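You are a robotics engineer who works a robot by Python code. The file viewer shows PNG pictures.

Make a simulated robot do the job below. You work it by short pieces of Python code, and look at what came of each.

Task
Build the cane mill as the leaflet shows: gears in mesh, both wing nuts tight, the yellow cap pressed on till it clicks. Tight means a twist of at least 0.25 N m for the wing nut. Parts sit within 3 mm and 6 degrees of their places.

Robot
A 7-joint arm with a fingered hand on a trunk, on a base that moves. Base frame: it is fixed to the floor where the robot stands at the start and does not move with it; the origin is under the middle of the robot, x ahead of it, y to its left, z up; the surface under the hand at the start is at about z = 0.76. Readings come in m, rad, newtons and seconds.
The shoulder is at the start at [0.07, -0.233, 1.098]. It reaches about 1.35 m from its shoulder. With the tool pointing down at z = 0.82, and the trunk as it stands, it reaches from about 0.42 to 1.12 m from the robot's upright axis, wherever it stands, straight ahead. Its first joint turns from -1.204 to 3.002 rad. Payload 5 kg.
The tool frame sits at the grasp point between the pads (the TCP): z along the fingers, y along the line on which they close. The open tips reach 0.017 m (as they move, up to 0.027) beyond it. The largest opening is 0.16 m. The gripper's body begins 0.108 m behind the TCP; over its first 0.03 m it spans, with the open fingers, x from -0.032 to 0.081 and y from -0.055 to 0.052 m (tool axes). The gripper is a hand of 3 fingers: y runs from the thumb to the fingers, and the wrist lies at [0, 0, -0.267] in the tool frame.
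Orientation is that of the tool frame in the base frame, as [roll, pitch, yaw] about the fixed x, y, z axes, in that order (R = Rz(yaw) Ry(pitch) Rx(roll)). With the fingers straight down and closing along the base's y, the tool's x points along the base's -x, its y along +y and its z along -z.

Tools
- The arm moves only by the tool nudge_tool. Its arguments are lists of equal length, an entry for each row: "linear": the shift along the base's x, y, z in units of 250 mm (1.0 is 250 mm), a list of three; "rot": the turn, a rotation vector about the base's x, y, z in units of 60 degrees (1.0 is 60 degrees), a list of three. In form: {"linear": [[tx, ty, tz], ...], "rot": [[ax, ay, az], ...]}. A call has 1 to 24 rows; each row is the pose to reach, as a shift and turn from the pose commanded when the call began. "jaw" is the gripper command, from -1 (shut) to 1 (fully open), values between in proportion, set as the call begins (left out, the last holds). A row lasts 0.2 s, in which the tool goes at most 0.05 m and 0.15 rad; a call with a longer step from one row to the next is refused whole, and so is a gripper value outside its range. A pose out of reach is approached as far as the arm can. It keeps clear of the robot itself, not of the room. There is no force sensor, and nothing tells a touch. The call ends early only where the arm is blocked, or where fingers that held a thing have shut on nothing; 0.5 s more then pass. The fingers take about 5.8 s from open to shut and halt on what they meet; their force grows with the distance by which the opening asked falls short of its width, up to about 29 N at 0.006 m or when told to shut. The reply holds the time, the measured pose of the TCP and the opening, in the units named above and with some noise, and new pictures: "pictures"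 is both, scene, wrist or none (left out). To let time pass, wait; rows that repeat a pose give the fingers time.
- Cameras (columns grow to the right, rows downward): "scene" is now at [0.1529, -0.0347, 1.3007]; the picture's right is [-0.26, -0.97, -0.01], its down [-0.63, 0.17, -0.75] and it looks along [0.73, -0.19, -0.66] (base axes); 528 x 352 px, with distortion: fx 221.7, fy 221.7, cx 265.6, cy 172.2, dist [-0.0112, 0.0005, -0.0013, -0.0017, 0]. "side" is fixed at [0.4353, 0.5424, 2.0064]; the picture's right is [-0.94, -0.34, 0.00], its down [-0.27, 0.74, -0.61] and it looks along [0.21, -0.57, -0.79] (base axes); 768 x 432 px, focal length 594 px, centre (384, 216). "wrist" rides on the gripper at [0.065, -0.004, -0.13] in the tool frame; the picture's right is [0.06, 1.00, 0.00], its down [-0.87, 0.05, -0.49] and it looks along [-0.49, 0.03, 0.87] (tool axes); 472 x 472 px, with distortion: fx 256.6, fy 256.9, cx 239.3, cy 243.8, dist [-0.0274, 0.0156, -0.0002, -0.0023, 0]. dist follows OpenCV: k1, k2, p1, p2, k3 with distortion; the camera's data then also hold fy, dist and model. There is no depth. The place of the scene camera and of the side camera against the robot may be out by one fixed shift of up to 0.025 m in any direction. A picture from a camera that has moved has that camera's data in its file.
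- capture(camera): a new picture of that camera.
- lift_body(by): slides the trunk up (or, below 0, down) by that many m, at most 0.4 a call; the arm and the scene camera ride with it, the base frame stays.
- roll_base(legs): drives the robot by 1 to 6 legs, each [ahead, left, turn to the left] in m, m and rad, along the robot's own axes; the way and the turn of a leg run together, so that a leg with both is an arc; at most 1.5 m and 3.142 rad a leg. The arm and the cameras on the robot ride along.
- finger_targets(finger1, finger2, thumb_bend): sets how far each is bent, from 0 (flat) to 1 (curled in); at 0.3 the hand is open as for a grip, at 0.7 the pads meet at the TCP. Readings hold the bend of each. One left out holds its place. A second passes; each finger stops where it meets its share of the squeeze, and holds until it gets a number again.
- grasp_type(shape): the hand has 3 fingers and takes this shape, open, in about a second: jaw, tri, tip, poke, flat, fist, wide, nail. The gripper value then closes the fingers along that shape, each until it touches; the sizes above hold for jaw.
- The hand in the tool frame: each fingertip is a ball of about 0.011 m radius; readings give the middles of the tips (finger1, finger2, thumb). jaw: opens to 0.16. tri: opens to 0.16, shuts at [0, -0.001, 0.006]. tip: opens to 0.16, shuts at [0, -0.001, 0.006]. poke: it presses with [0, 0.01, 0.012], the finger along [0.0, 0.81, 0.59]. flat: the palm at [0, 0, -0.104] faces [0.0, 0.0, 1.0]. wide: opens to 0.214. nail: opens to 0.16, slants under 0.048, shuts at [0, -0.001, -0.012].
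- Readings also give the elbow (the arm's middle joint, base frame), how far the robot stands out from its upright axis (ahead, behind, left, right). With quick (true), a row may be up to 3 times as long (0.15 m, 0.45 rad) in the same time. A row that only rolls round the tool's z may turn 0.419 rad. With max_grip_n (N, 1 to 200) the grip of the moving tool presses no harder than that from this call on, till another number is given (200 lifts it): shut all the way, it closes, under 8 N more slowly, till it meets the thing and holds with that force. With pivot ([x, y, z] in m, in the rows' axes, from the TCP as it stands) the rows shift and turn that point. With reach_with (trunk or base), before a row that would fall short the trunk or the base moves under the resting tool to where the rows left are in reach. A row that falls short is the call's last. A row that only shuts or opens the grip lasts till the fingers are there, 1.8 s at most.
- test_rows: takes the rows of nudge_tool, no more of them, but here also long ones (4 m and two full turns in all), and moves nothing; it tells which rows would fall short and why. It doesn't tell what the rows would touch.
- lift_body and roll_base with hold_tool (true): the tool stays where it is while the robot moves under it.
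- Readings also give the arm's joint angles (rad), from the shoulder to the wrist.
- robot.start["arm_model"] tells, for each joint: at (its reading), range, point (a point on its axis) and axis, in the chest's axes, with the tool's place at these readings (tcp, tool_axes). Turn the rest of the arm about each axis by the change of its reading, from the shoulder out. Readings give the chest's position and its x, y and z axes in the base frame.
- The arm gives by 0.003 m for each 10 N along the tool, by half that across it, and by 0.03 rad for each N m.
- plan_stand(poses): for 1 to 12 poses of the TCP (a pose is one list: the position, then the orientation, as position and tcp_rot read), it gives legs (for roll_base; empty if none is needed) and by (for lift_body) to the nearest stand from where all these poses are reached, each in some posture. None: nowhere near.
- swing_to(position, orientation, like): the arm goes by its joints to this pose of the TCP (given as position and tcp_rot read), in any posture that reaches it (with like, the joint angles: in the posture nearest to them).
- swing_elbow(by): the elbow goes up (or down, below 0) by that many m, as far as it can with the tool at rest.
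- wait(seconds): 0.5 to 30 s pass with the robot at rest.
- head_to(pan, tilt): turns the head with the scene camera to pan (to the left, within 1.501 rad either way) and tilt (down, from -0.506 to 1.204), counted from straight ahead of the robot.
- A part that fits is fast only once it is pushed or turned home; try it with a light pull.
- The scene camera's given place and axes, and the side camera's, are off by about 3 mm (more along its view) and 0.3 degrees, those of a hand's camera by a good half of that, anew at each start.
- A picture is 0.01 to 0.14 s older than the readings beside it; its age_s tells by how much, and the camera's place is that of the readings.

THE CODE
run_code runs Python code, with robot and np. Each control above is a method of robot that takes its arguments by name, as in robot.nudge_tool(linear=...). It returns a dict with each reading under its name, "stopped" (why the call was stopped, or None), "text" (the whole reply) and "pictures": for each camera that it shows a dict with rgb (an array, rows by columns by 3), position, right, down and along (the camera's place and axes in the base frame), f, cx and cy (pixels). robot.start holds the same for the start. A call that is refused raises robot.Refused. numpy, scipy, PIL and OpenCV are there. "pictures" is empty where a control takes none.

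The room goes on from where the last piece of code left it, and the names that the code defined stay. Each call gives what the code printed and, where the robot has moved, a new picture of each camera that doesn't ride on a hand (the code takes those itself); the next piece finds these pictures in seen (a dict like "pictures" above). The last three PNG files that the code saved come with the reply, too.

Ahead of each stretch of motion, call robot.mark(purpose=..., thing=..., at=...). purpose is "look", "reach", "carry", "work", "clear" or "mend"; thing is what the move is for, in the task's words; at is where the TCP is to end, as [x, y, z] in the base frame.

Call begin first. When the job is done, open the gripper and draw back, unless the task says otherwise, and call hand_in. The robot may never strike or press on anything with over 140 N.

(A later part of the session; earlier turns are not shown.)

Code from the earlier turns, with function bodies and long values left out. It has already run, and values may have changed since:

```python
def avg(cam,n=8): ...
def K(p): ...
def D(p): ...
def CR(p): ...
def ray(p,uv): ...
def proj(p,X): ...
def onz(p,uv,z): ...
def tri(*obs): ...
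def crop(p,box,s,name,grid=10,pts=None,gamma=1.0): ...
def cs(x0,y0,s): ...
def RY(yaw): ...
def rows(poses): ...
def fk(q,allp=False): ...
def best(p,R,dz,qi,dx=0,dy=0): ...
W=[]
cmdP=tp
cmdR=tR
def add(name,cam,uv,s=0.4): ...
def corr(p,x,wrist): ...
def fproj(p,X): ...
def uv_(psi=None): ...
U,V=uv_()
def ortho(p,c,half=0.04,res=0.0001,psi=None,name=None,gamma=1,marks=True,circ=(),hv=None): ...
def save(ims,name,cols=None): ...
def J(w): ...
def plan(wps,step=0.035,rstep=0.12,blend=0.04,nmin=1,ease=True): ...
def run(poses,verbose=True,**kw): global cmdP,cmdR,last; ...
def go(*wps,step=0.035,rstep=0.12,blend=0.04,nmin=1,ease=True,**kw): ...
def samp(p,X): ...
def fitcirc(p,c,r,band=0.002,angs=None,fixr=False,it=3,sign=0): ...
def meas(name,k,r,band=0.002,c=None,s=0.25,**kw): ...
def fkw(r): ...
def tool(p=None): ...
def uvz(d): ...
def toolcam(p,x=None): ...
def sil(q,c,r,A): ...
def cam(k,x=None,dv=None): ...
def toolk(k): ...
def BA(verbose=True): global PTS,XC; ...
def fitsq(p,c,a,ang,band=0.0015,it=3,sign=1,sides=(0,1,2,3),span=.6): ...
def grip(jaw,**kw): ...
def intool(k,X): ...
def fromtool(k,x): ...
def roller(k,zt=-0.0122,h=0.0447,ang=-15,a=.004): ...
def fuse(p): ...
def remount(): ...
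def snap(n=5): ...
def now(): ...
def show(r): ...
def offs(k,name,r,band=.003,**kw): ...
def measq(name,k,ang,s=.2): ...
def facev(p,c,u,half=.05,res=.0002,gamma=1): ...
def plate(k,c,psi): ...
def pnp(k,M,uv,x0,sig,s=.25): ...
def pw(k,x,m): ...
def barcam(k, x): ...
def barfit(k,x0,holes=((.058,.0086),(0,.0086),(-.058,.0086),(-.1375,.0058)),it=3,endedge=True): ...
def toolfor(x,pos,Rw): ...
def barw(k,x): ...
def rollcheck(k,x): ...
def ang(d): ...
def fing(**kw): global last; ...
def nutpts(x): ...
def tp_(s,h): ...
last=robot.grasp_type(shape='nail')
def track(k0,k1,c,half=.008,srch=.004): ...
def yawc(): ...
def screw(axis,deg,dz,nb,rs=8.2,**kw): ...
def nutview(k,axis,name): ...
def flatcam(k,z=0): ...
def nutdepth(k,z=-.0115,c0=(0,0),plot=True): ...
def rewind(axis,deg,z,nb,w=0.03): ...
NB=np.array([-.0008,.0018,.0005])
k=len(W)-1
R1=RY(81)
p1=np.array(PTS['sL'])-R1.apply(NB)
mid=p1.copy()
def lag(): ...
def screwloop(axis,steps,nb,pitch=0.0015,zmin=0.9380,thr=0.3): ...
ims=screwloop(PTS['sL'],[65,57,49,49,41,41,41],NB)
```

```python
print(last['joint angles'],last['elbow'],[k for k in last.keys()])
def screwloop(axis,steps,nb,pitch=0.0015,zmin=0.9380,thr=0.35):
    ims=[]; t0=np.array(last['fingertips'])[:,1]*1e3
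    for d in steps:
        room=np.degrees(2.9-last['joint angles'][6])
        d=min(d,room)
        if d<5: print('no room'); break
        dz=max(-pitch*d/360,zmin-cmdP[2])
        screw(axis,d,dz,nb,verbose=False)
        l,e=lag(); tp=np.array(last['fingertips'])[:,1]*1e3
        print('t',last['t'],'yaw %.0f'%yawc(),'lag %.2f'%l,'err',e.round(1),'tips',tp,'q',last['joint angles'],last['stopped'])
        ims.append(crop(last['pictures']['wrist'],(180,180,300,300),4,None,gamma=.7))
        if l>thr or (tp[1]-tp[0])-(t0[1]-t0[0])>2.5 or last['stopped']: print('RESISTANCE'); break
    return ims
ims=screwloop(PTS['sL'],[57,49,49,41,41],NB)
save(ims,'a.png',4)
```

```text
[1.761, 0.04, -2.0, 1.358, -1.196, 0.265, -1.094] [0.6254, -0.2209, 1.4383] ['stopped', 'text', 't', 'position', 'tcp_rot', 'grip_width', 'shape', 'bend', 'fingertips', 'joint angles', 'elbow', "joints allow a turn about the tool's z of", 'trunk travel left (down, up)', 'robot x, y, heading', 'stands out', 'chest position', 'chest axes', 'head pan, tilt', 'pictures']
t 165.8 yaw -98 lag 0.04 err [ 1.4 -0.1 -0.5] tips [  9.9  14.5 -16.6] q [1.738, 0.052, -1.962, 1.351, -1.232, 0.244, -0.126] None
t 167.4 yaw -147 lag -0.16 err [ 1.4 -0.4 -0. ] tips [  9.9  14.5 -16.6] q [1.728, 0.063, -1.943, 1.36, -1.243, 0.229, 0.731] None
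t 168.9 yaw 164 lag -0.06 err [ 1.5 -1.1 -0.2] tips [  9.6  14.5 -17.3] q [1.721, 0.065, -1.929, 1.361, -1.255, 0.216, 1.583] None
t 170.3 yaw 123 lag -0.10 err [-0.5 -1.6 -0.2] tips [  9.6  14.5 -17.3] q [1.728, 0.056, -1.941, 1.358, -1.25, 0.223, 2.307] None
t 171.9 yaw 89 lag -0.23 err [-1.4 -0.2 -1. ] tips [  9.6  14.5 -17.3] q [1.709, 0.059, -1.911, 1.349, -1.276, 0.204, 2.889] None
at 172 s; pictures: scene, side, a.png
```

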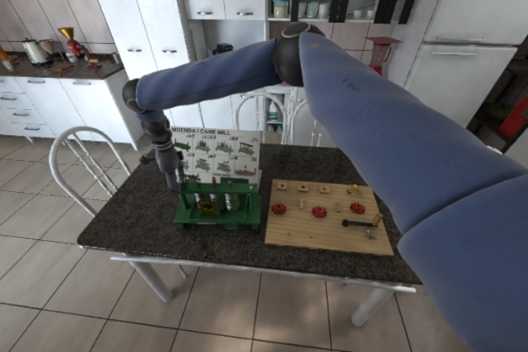

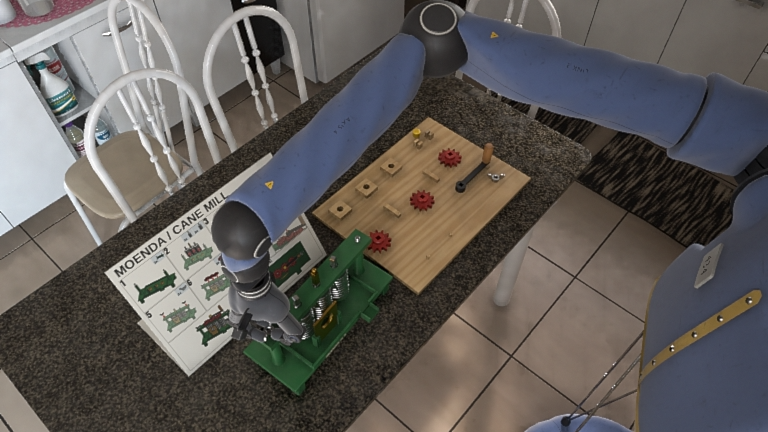

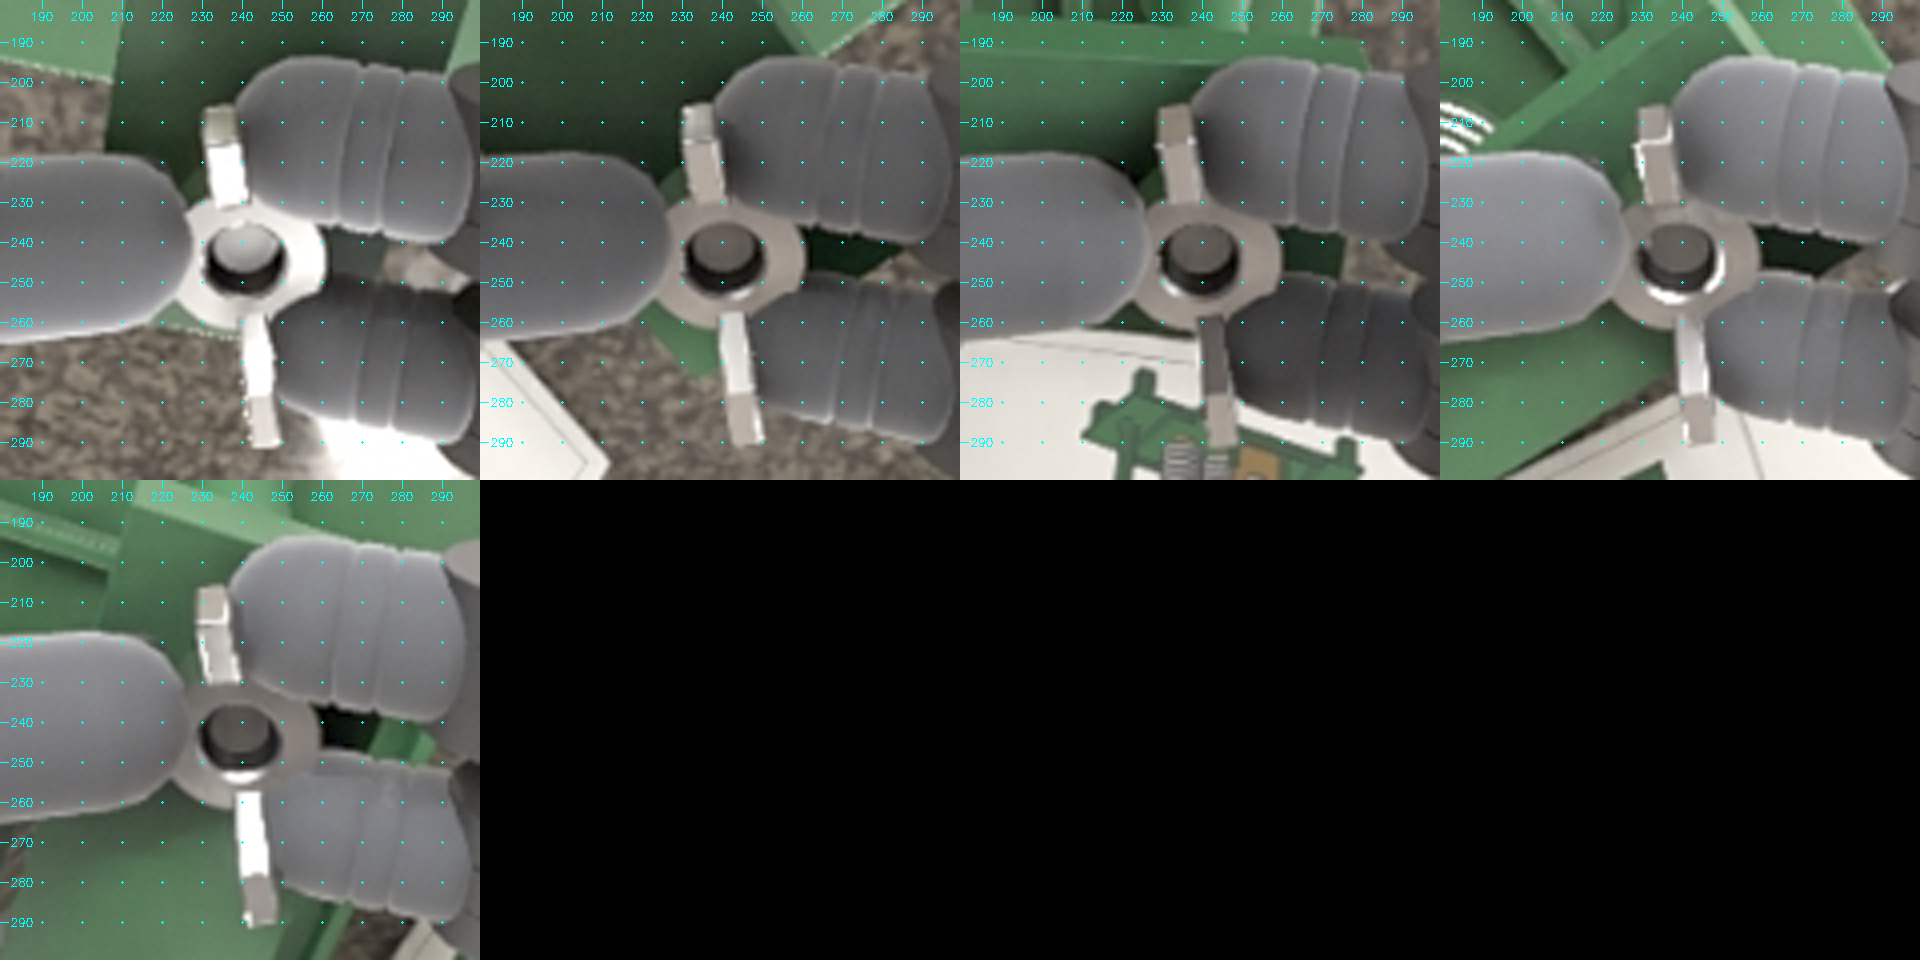

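```python
snap(8); k=len(W)-1
save([crop(W[j],(212,212,268,268),16,None,gamma=.7) for j in (66,k)],'a.png')
```

```text
W 67
at 172 s; pictures: a.png
```

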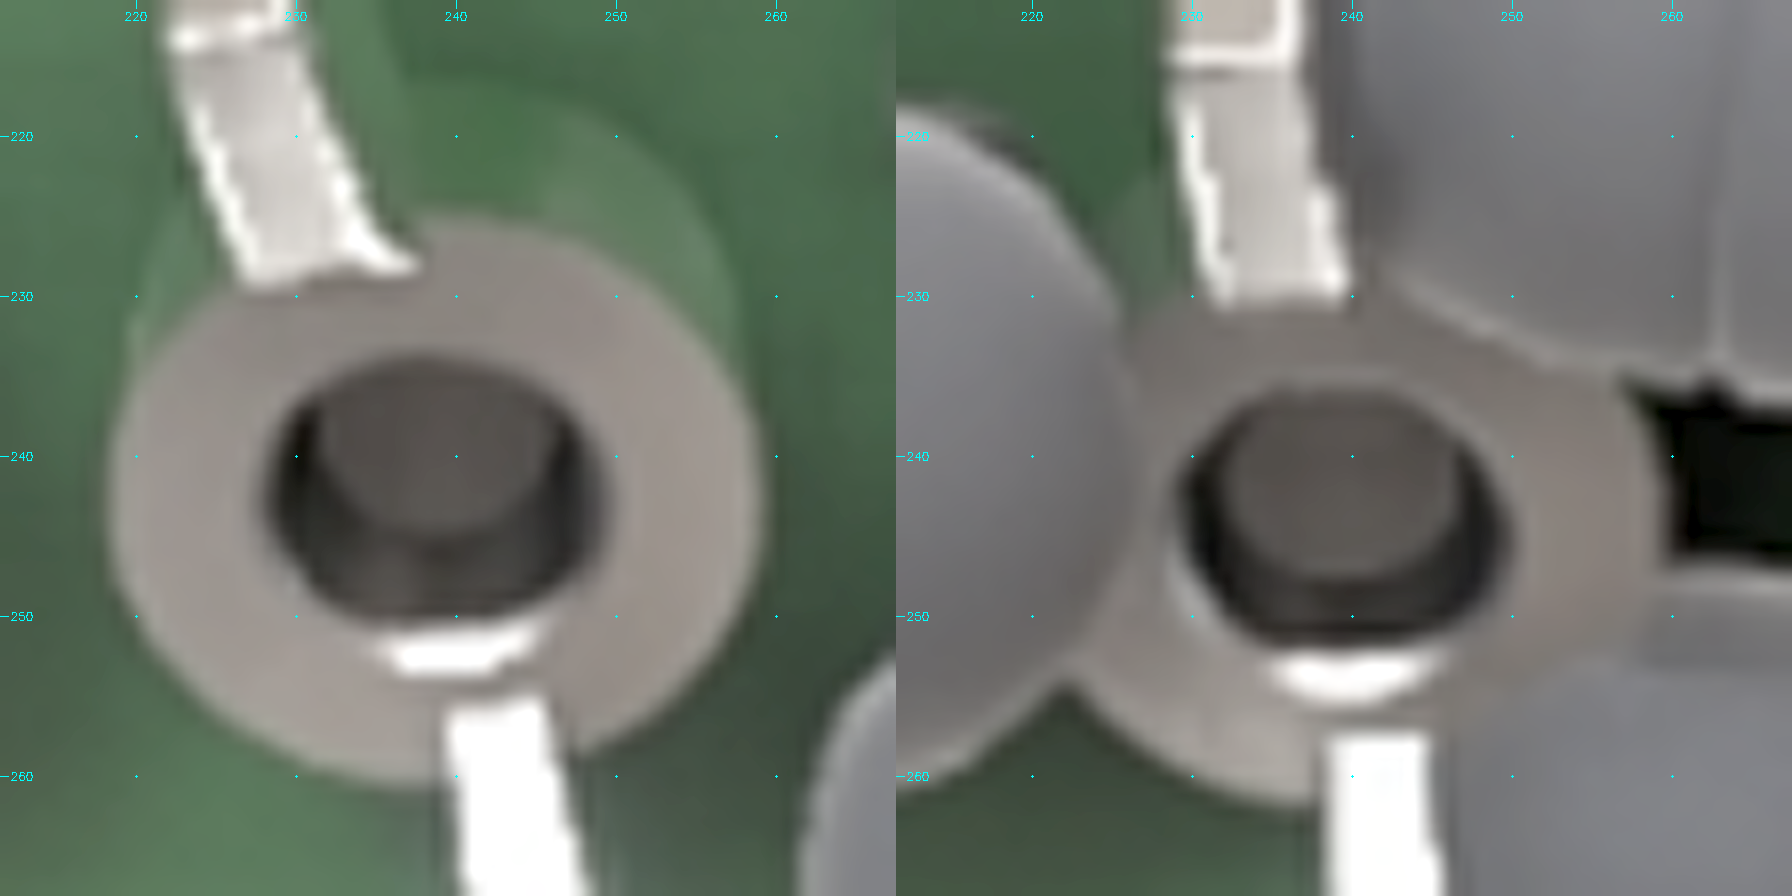

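```python
def rewind2(axis,deg,z,nb,extra=18,w=0.03):
    grip(J(w),verbose=False)
    y0=yawc(); R1=RY(y0+deg); p1=np.array(axis)-R1.apply(nb); p1[2]=z; up=(cmdP+p1)/2; up[2]=z+.027
    n=int(np.ceil(deg/23.5)); ps=plan([(up,None)],step=.015)+[(up,RY(y0+deg*i/n)) for i in range(1,n+1)]
    run(ps)
    if last['stopped']: return
    room=-np.degrees(last["joints allow a turn about the tool's z of"][1])-2
    ex=min(extra,room); print('extra',ex)
    R1=RY(y0+deg+ex); p1=np.array(axis)-R1.apply(nb); p1[2]=z
    return p1,R1
robot.mark(purpose='work',thing='first wing nut',at=[0.8241,0.1352,0.938])
p1,R1=rewind2(PTS['sL'],334,0.9385,NB)
snap(4); nutview(len(W)-1,PTS['sL'],'a.png')
```

```text
t 177.8 tool [0.8253 0.1361 0.9648] err uvz mm [-1.   1.3 -0.7] yaw 63.27 rot err uvz [-0.13 -0.17  0.25] w 0.0302 stop None
   q [2.101, -0.187, -2.567, 1.473, -0.499, 0.606, -2.517] tips [[0.0154, 0.026, -0.0119], [-0.0146, 0.0246, -0.0106], [-0.0001, -0.0266, -0.0132]]
extra 17.99622705006573
W 68
nut bottom vs stud top [-0.623   1.0998 18.4678]
at 178 s; pictures: scene, side, a.png
```

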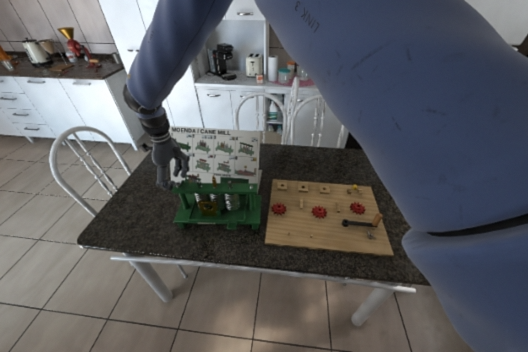

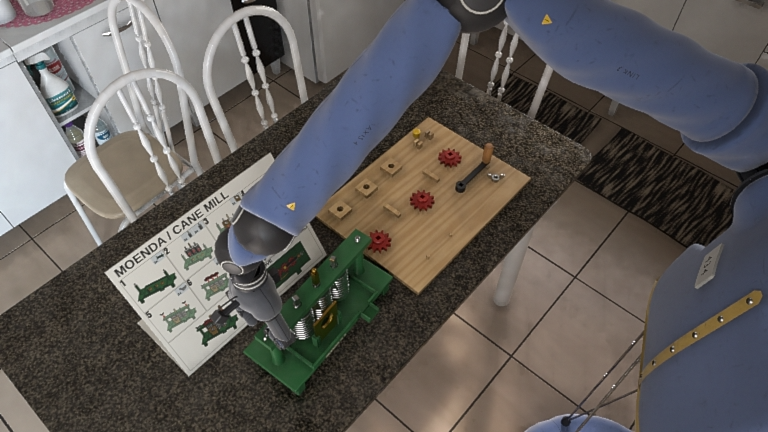

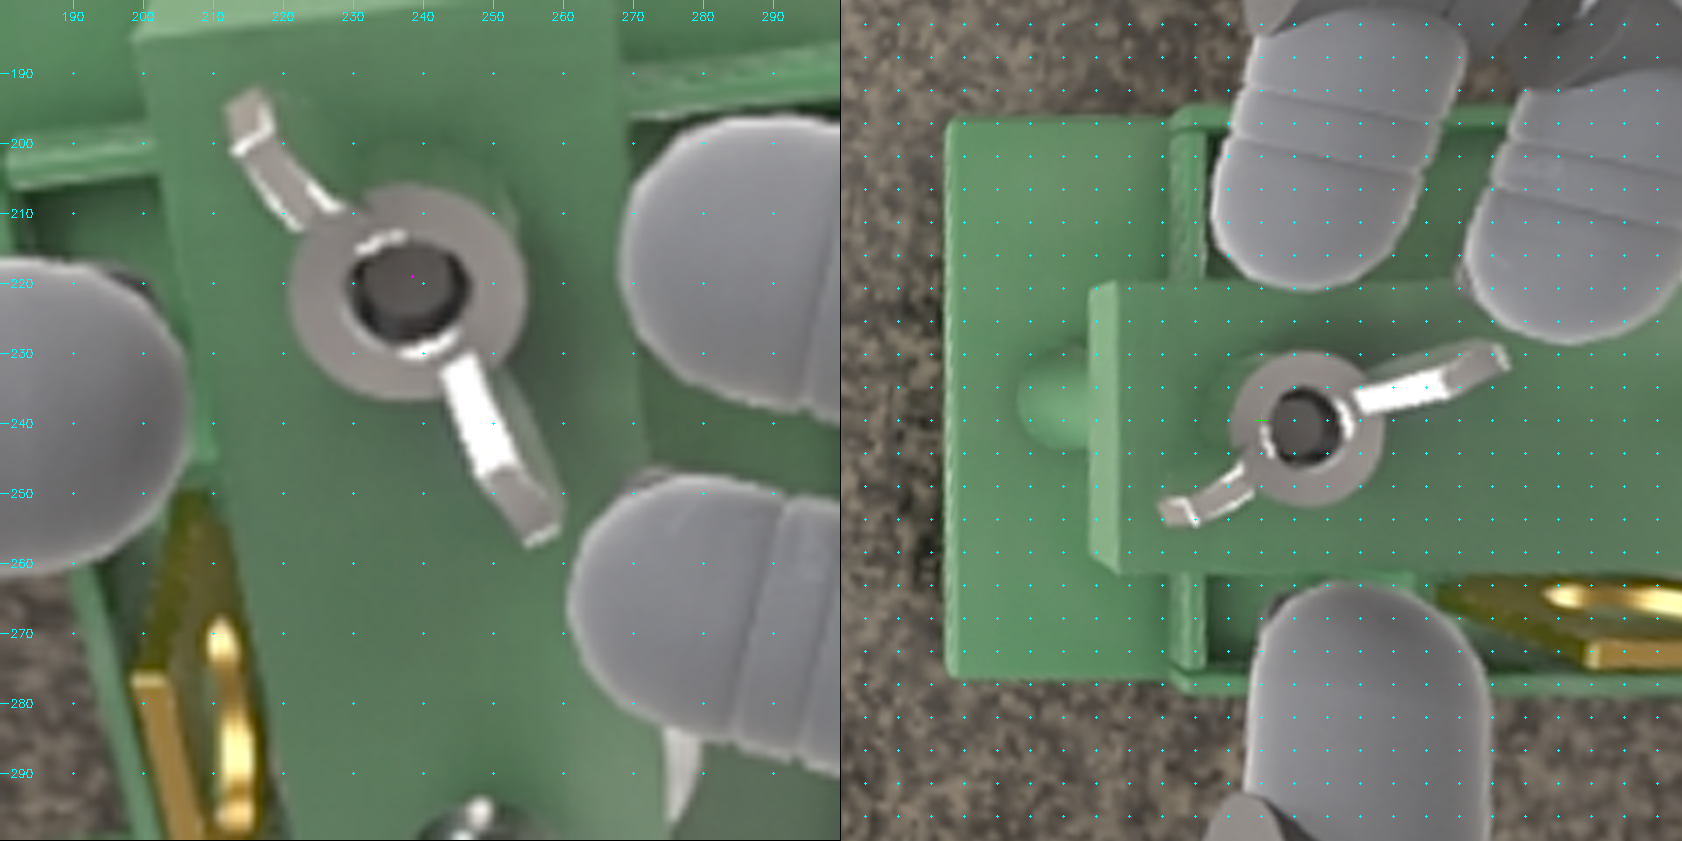

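```python
mid=p1.copy(); mid[2]=0.960
go((mid,R1),(p1,None),step=0.015,rstep=0.14,blend=0.008)
if not last['stopped']:
    grip(-1,max_grip_n=20)
    ims=screwloop(PTS['sL'],[41]*9,NB,zmin=0.9378)
    save(ims,'a.png',4)
```

```text
t 179.3 tool [0.8248 0.1355 0.94  ] err uvz mm [-0.5  1.   1.5] yaw 80.98 rot err uvz [-0.16  0.12 -0.04] w 0.0302 stop None
   q [2.03, -0.141, -2.485, 1.456, -0.621, 0.546, -2.901] tips [[0.0154, 0.026, -0.0119], [-0.0146, 0.0246, -0.0106], [-0.0001, -0.0266, -0.0132]]
t 181.2 tool [0.8247 0.136  0.9397] err uvz mm [-0.8  0.8  1.2] yaw 81.01 rot err uvz [-0.15  0.12 -0.01] w 0.0092 stop None
   q [2.03, -0.141, -2.485, 1.456, -0.621, 0.545, -2.901] tips [[0.0156, 0.0098, -0.0131], [-0.0147, 0.0163, -0.0118], [0.0003, -0.0188, -0.0142]]
t 182.7 yaw 40 lag 0.06 err [-1.   0.6  1.1] tips [  6.7  16.3 -16.7] q [1.913, -0.04, -2.26, 1.414, -0.918, 0.435, -2.36] None
RESISTANCE
at 183 s; pictures: scene, side, a.png
```

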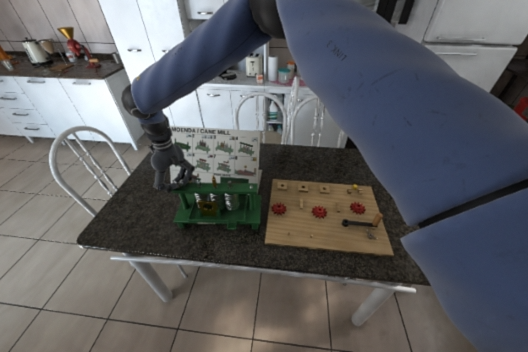

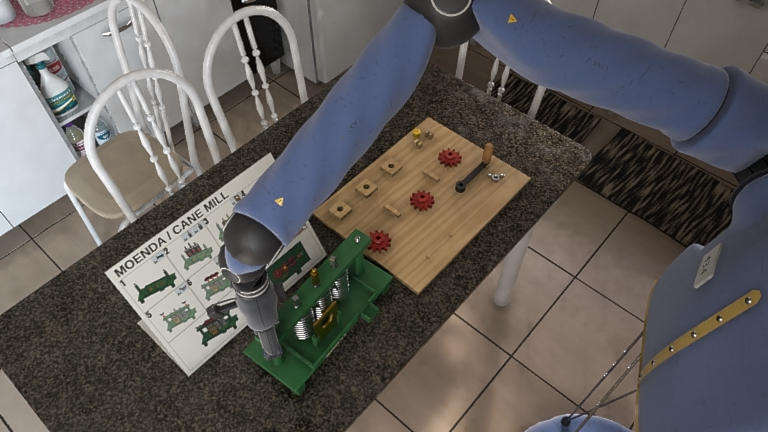

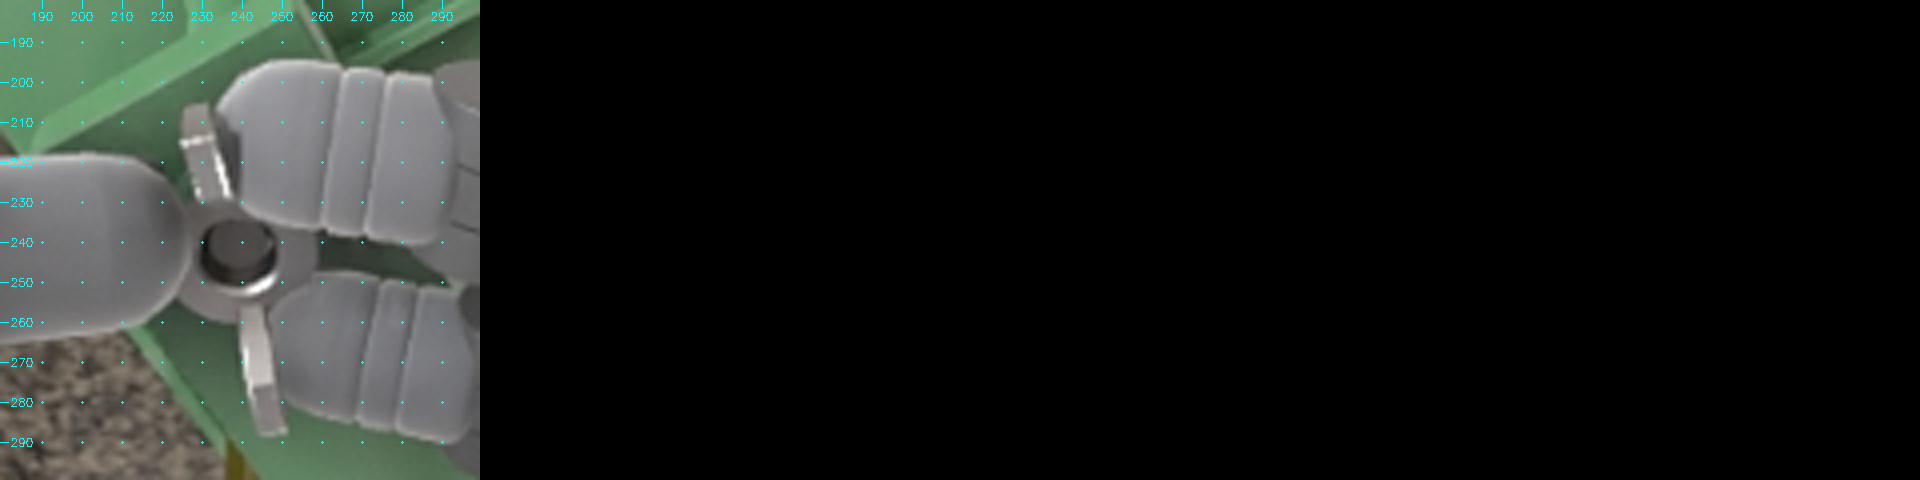

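```python
def screwloop(axis,steps,nb,pitch=0.0015,zmin=0.9380,thr=0.35):
    ims=[]; t0=np.array(last['fingertips'])[:,1]*1e3
    for d in steps:
        room=np.degrees(2.9-last['joint angles'][6])
        d=min(d,room)
        if d<5: print('no room'); break
        dz=max(-pitch*d/360,zmin-cmdP[2])
        screw(axis,d,dz,nb,verbose=False)
        l,e=lag(); tp=np.array(last['fingertips'])[:,1]*1e3
        print('t',last['t'],'yaw %.0f'%yawc(),'lag %.2f'%l,'err',e.round(1),'tips',tp,'q7',last['joint angles'][6],'z',last['position'][2],last['stopped'])
        ims.append(crop(last['pictures']['wrist'],(180,180,300,300),4,None,gamma=.7))
        if l>thr or tp[1]-t0[1]>1.8 or last['stopped']: print('RESISTANCE'); break
    return ims
ims=screwloop(PTS['sL'],[41]*8,NB,pitch=0.005,zmin=0.9372)
save(ims,'a.png',4)
```

```text
t 184.2 yaw -1 lag -0.37 err [-0.5  1.5  1.1] tips [  6.7  16.3 -17.4] q7 -1.724 z 0.9381 None
t 185.5 yaw -42 lag -0.07 err [0.1 0.8 1.6] tips [  7.2  16.3 -16. ] q7 -1.082 z 0.9388 None
t 186.8 yaw -83 lag 0.02 err [2.  1.2 2.2] tips [  7.8  16.3 -16. ] q7 -0.389 z 0.9393 None
t 188.3 yaw -124 lag -0.20 err [ 2.1 -0.2  1.2] tips [  7.8  16.3 -16. ] q7 0.333 z 0.9382 None
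t 189.7 yaw -165 lag -0.12 err [ 0.5 -1.9  1.9] tips [  7.8  16.3 -16.3] q7 1.054 z 0.9389 None
t 191.1 yaw 154 lag 0.10 err [-0.5 -1.6  1.3] tips [  7.8  16.3 -15.4] q7 1.777 z 0.9388 None
t 192.5 yaw 113 lag 0.20 err [-1.5 -2.2  1. ] tips [  7.8  16.3 -17.2] q7 2.463 z 0.9387 None
t 193.6 yaw 88 lag 0.08 err [-1.5 -0.1  1.1] tips [  7.8  16.3 -17.2] q7 2.899 z 0.9382 None
at 194 s; pictures: scene, side, a.png
```

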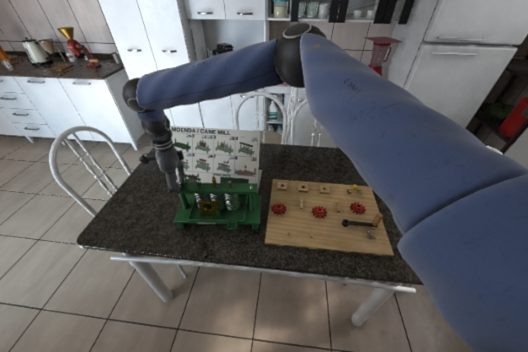

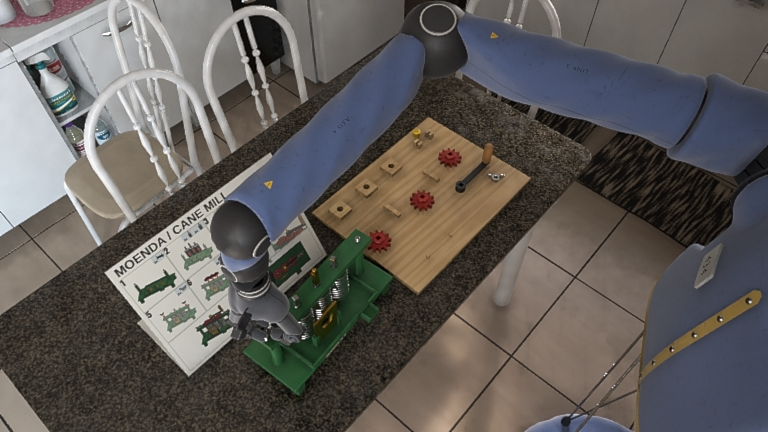

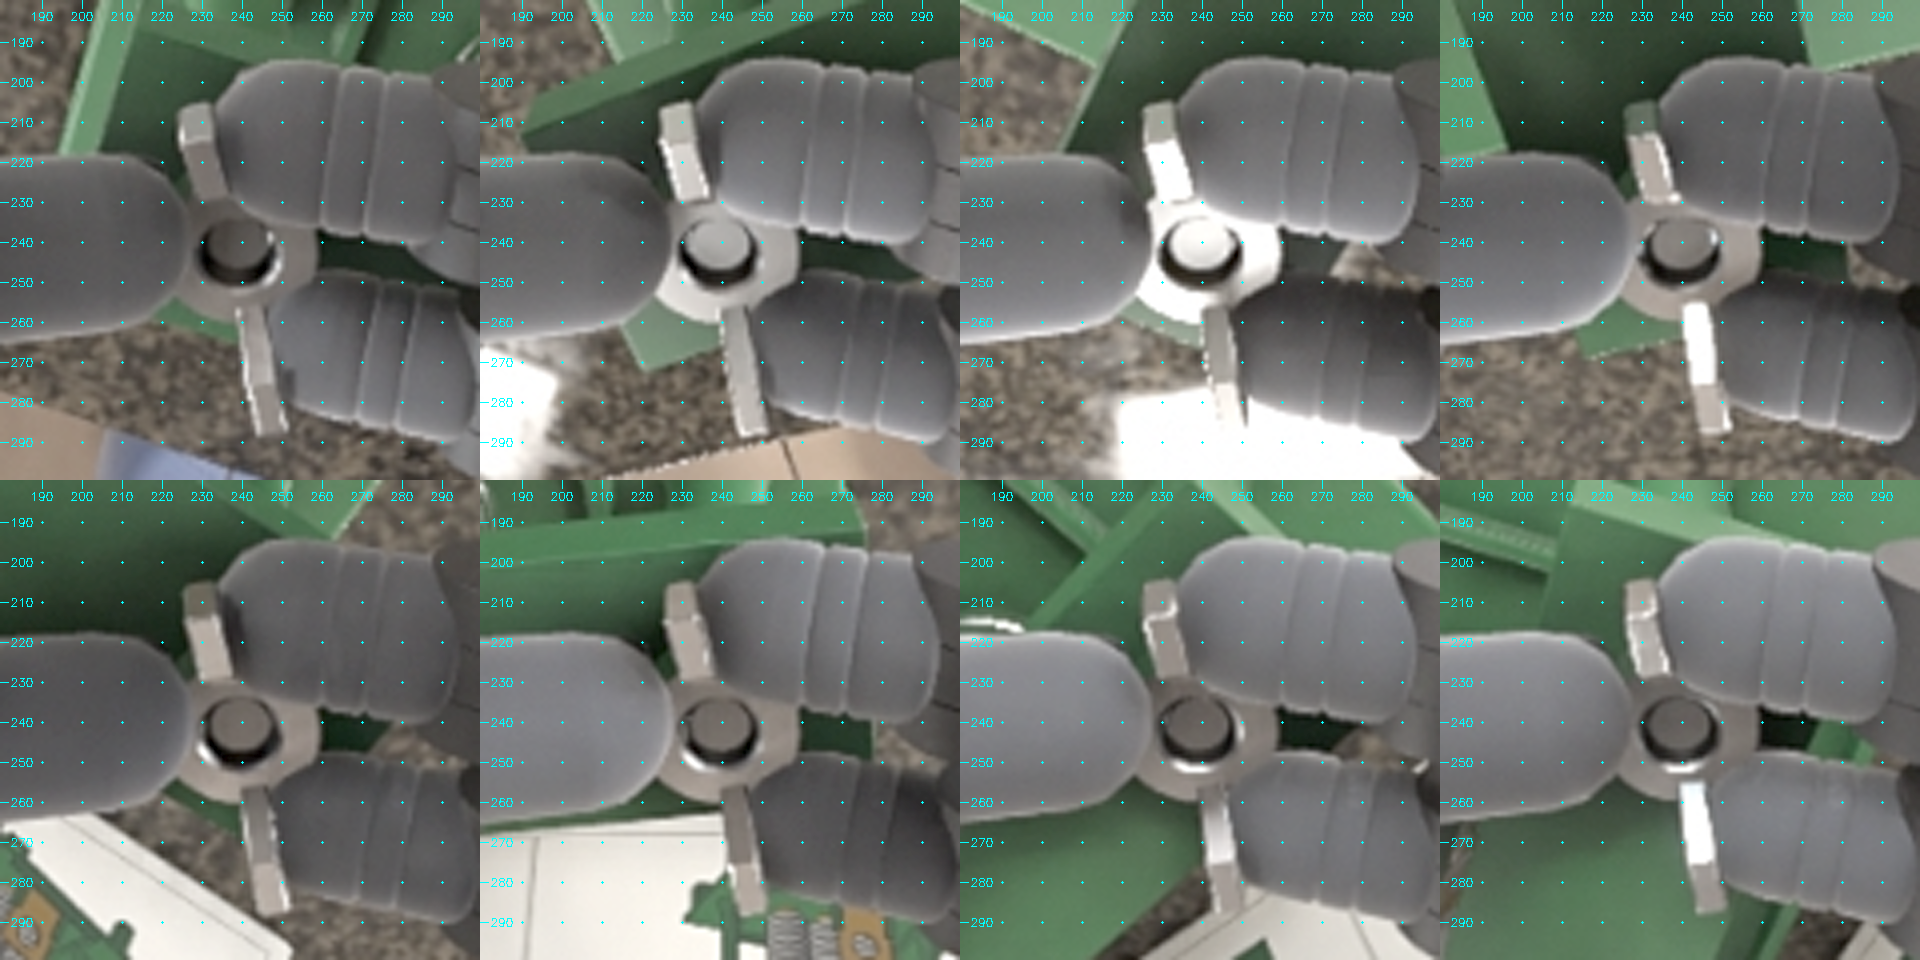

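```python
snap(8); k=len(W)-1
save([crop(W[j],(212,212,268,268),11,None,gamma=.7) for j in (66,67,k)],'a.png')
for j in (66,67,k):
    q=cam(j)
    # camera-side direction
    P_,R_=toolk(j); ax=R_.apply([1,0,0]); a0=np.degrees(np.arctan2(ax@V,ax@U))
    far=np.arange(a0+180-95,a0+180+96,5)
    c,r,e,n=fitcirc(q,onz(q,{66:(238.7,238.4),67:(239.3,241)}.get(j,(239,241)),.9459),0.004,0.0008,angs=far,fixr=True,sign=-1)
    out=[]
    for zz in (0.946,0.950):
        c2,r2,e2,n2=fitcirc(q,onz(q,{66:(238.6,242.8),67:(239.4,244.2)}.get(j,(239,242)),zz),0.0053,0.0007,sign=1)
        out.append((c2-c)@ax)
    print(j,c,r,e,n,r2,e2,n2,'hub z',0.946-out[0]*0.004/(out[1]-out[0]))
s=avg('scene',10); s2=avg('side',10)
save([crop(s,(160,165,210,215),16,None,gamma=.7),crop(s2,(262,315,312,365),16,None,gamma=.7)],'b.png')
```

```text
W 69
66 [0.8248 0.134  0.9459] 0.004 0.05277414926864975 39 0.005434318394350518 0.07019773680325181 72 hub z 0.9506573048262259
67 [0.8252 0.1342 0.9459] 0.004 0.05281774707086018 39 0.005250754757608757 0.11878402170642857 71 hub z 0.9491959463332393
69 [0.8253 0.1341 0.9459] 0.004 0.07796318504593724 39 0.005246770243042816 0.0925776698881384 72 hub z 0.9478576221261625
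at 194 s; pictures: a.png, b.png
```

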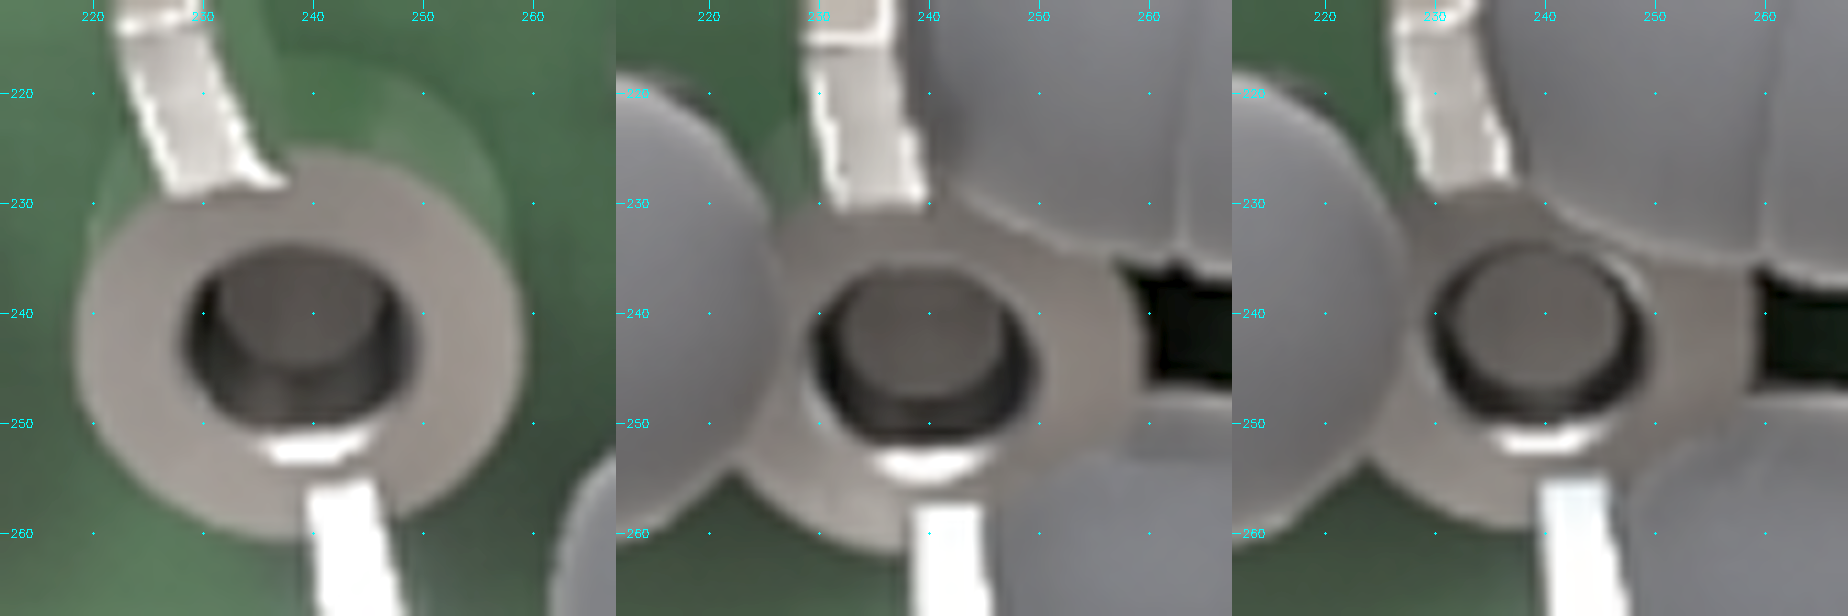

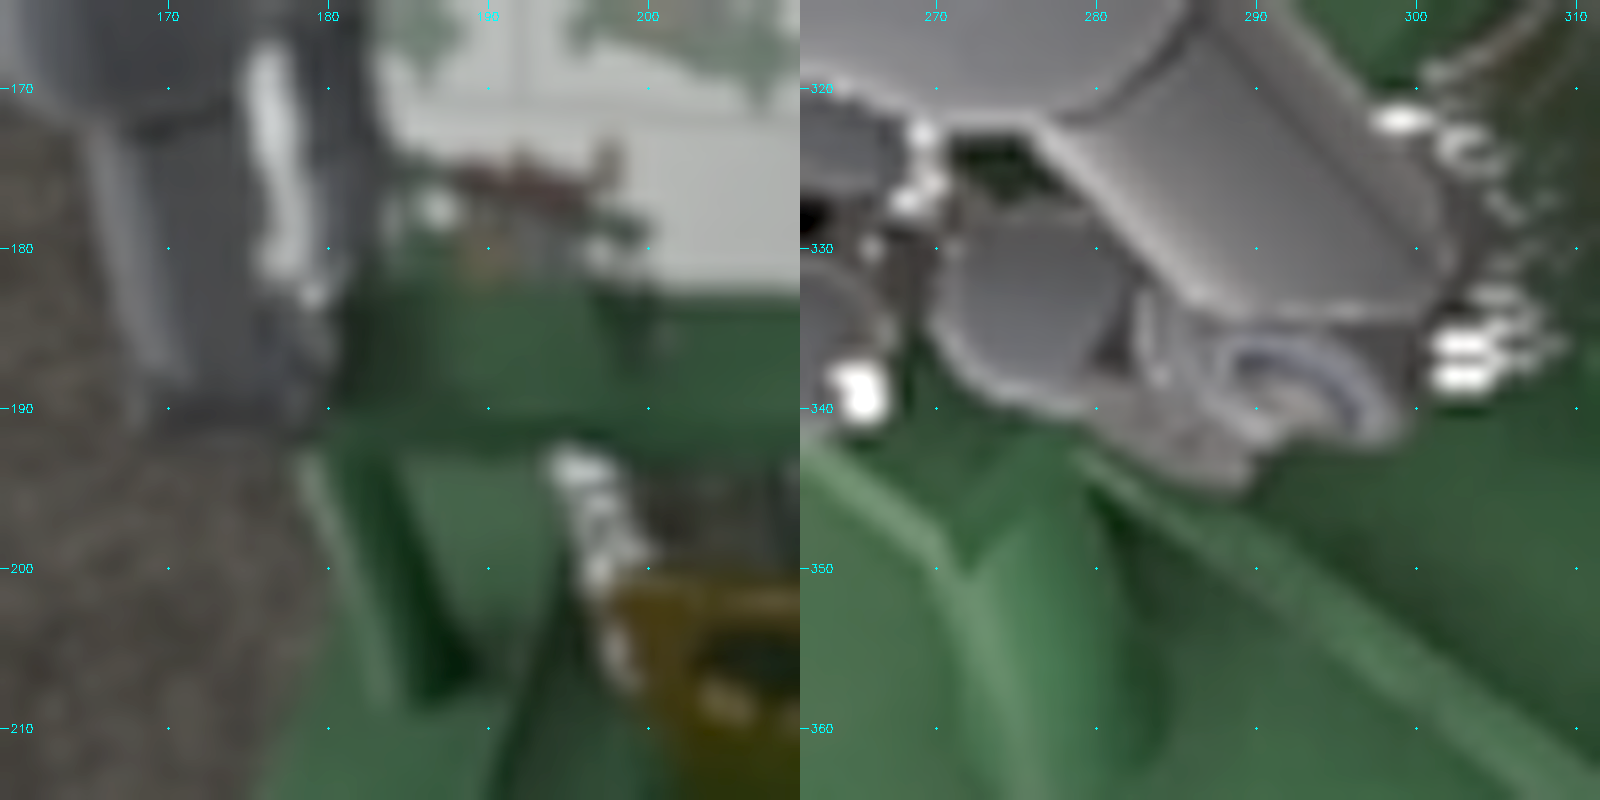

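```python
j=66; q=cam(j); P_,R_=toolk(j); ax=R_.apply([1,0,0]); a0=np.degrees(np.arctan2(ax@V,ax@U))
c0=np.array([0.8248,0.134,0.95066])
c,r,e,n=fitcirc(q,c0,0.0105,0.001,sign=-1); print(c,r,e,n)
A=np.radians(np.arange(a0-90,a0+91,6)); pts=[]
for h in (0.008,0.010,0.012):
    pts+=list(fproj(q,c-[0,0,h]+r*(np.cos(A)[:,None]*U+np.sin(A)[:,None]*V)))
a=crop(W[j],(212,208,268,250),16,None,gamma=.7,pts=pts)
save([a],'a.png')
for j in range(44,70):
    q=cam(j); uv=fproj(q,[PTS['sL'],PTS['sR']]); print(j,W[j]['P'],uv.round(0).tolist())
```

```text
[0.8248 0.1335 0.9507] 0.010664022700531711 0.06448884823022621 70
44 [0.7848 0.0014 0.9352] [[221.0, 390.0], [254.0, -237.0]]
45 [ 0.7132 -0.3145  0.8279] [[-221.0, 766.0], [-47.0, 680.0]]
46 [ 0.6642 -0.283   0.8207] [[-908.0, 1064.0], [-645.0, 912.0]]
47 [ 0.6671 -0.2844  0.7933] [[-2125.0, 2033.0], [-4189.0, 4062.0]]
48 [ 0.6662 -0.2838  0.7934] [[-2162.0, 2058.0], [-4172.0, 4038.0]]
49 [ 0.6652 -0.2848  0.8245] [[-921.0, 1068.0], [-574.0, 857.0]]
50 [ 0.6259 -0.2912  0.7877] [[92.0, 842.0], [-103.0, 1108.0]]
51 [ 0.6038 -0.2826  0.7964] [[70.0, 803.0], [-138.0, 976.0]]
52 [ 0.5836 -0.2778  0.8163] [[64.0, 737.0], [-100.0, 775.0]]
53 [ 0.669  -0.29    0.8145] [[1242.0, 1036.0], [1633.0, 1158.0]]
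54 [ 0.6683 -0.2873  0.7706] [[732.0, 617.0], [556.0, 405.0]]
55 [ 0.6662 -0.2884  0.771 ] [[735.0, 621.0], [555.0, 409.0]]
56 [ 0.666  -0.2874  0.7992] [[939.0, 812.0], [782.0, 608.0]]
57 [0.8156 0.1133 0.9691] [[231.0, 180.0], [299.0, 417.0]]
58 [0.8243 0.1354 0.949 ] [[241.0, 229.0], [305.0, 447.0]]
59 [0.8234 0.1362 0.9449] [[242.0, 232.0], [306.0, 452.0]]
60 [0.8233 0.1358 0.9411] [[242.0, 233.0], [307.0, 455.0]]
61 [0.8266 0.1358 0.9404] [[240.0, 234.0], [1199.0, 0.0]]
62 [0.8266 0.1323 0.9396] [[242.0, 236.0], [-54154.0, -57792.0]]
63 [0.822  0.1343 0.9401] [[242.0, 235.0], [128.0, 450.0]]
64 [0.8243 0.1363 0.9672] [[239.0, 216.0], [267.0, 430.0]]
65 [0.8243 0.1363 0.9672] [[239.0, 216.0], [267.0, 430.0]]
66 [0.8234 0.1346 0.9377] [[240.0, 238.0], [190.0, 462.0]]
67 [0.8242 0.1367 0.9365] [[240.0, 241.0], [155.0, 458.0]]
68 [0.8246 0.1352 0.9658] [[238.0, 219.0], [266.0, 433.0]]
69 [0.8239 0.1365 0.9382] [[239.0, 240.0], [158.0, 458.0]]
at 194 s; pictures: a.png
```

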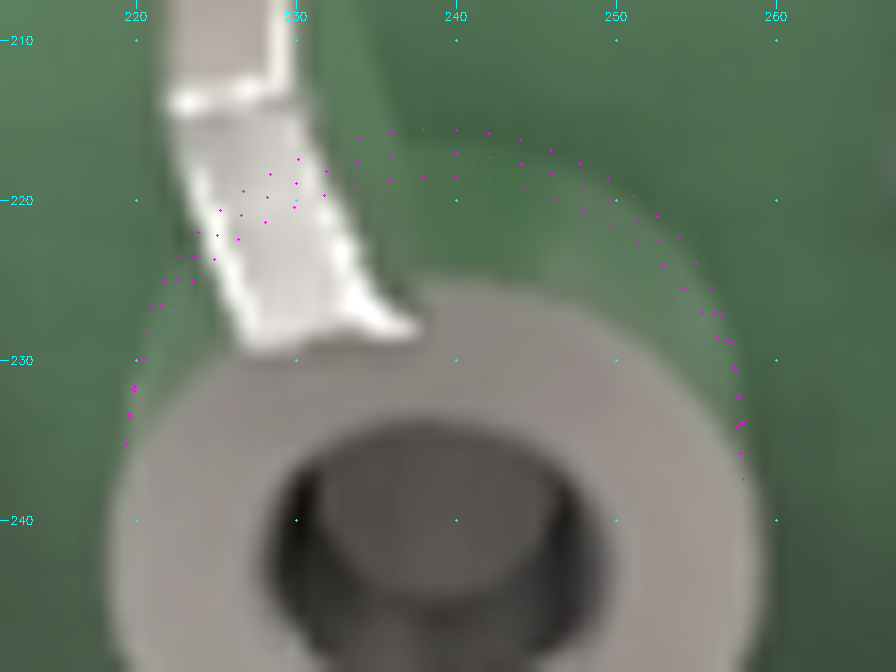

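```python
ims=[]
for j,nm in ((57,'sL'),(44,'sL'),(68,'sR')):
    q=cam(j); u,v=fproj(q,[PTS[nm]])[0]
    ims.append(crop(W[j],(u-20,v-25,u+20,v+15),15,None,gamma=.7,pts=fproj(q,[PTS[nm],PTS[nm]-[0,0,.01]])))
save(ims,'a.png')
```

```text
at 194 s; pictures: a.png
```

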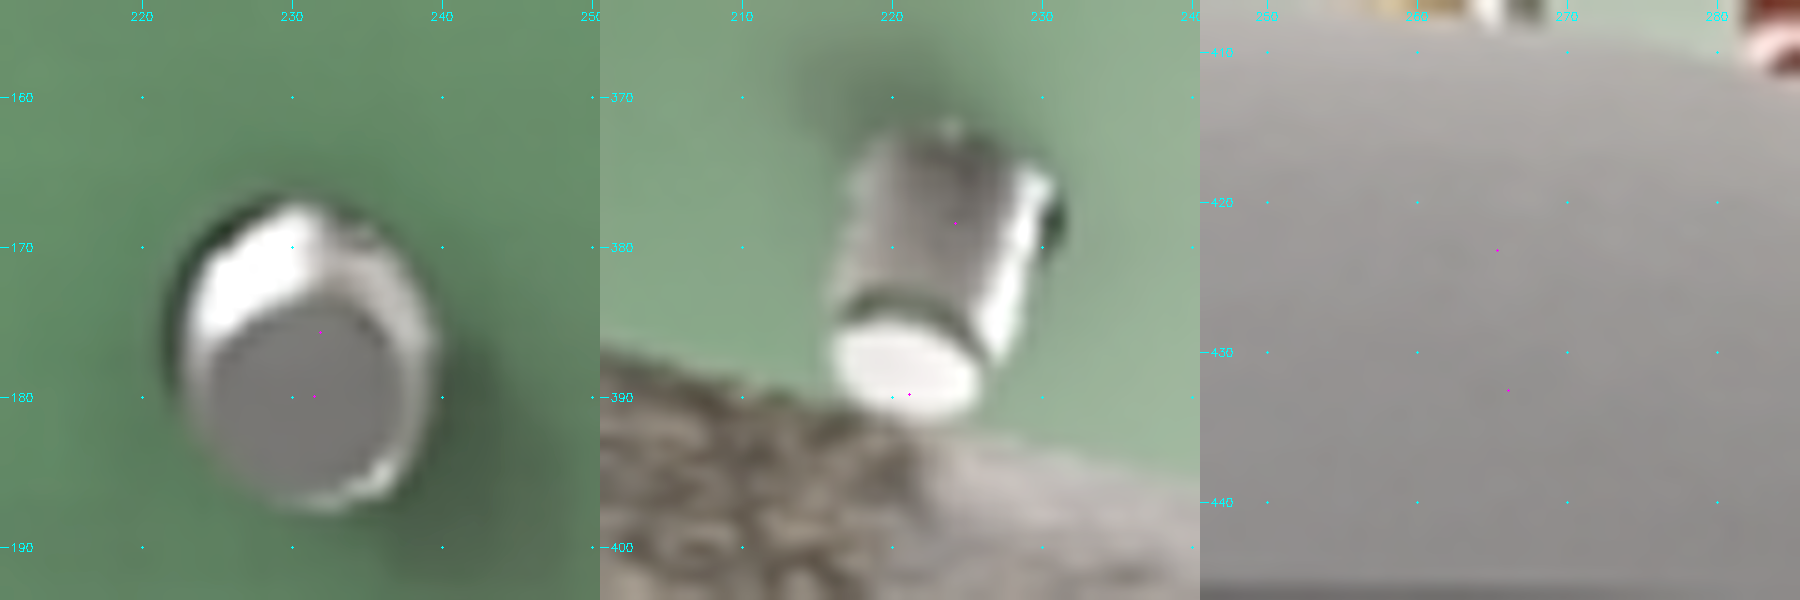

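```python
robot.mark(purpose='work',thing='first wing nut',at=[0.8267,0.1335,0.938])
p1,R1=rewind2(PTS['sL'],192,0.9378,NB,extra=0)
if not last['stopped']:
    go((p1,R1),step=0.015)
    snap(4); nutview(len(W)-1,PTS['sL'],'a.png')
```

```text
t 198.3 tool [0.8247 0.1349 0.9648] err uvz mm [-0.2 -0.9  0. ] yaw -79.65 rot err uvz [ 0.07 -0.07  0.37] w 0.0313 stop None
   q [2.063, -0.136, -2.478, 1.466, -0.628, 0.567, -0.098] tips [[0.0147, 0.0263, -0.0106], [-0.0156, 0.0255, -0.0106], [0.0003, -0.0277, -0.013]]
extra 0
t 199.4 tool [0.8275 0.1353 0.9375] err uvz mm [-1.5 -0.2 -0.3] yaw -80.03 rot err uvz [ 0.05  0.12 -0.01] w 0.0313 stop None
   q [1.976, -0.091, -2.388, 1.435, -0.759, 0.499, -0.178] tips [[0.0147, 0.0263, -0.0106], [-0.0156, 0.0255, -0.0106], [0.0003, -0.0277, -0.013]]
W 70
nut bottom vs stud top [-1.4699 -0.172  -8.876 ]
at 199 s; pictures: scene, side, a.png
```

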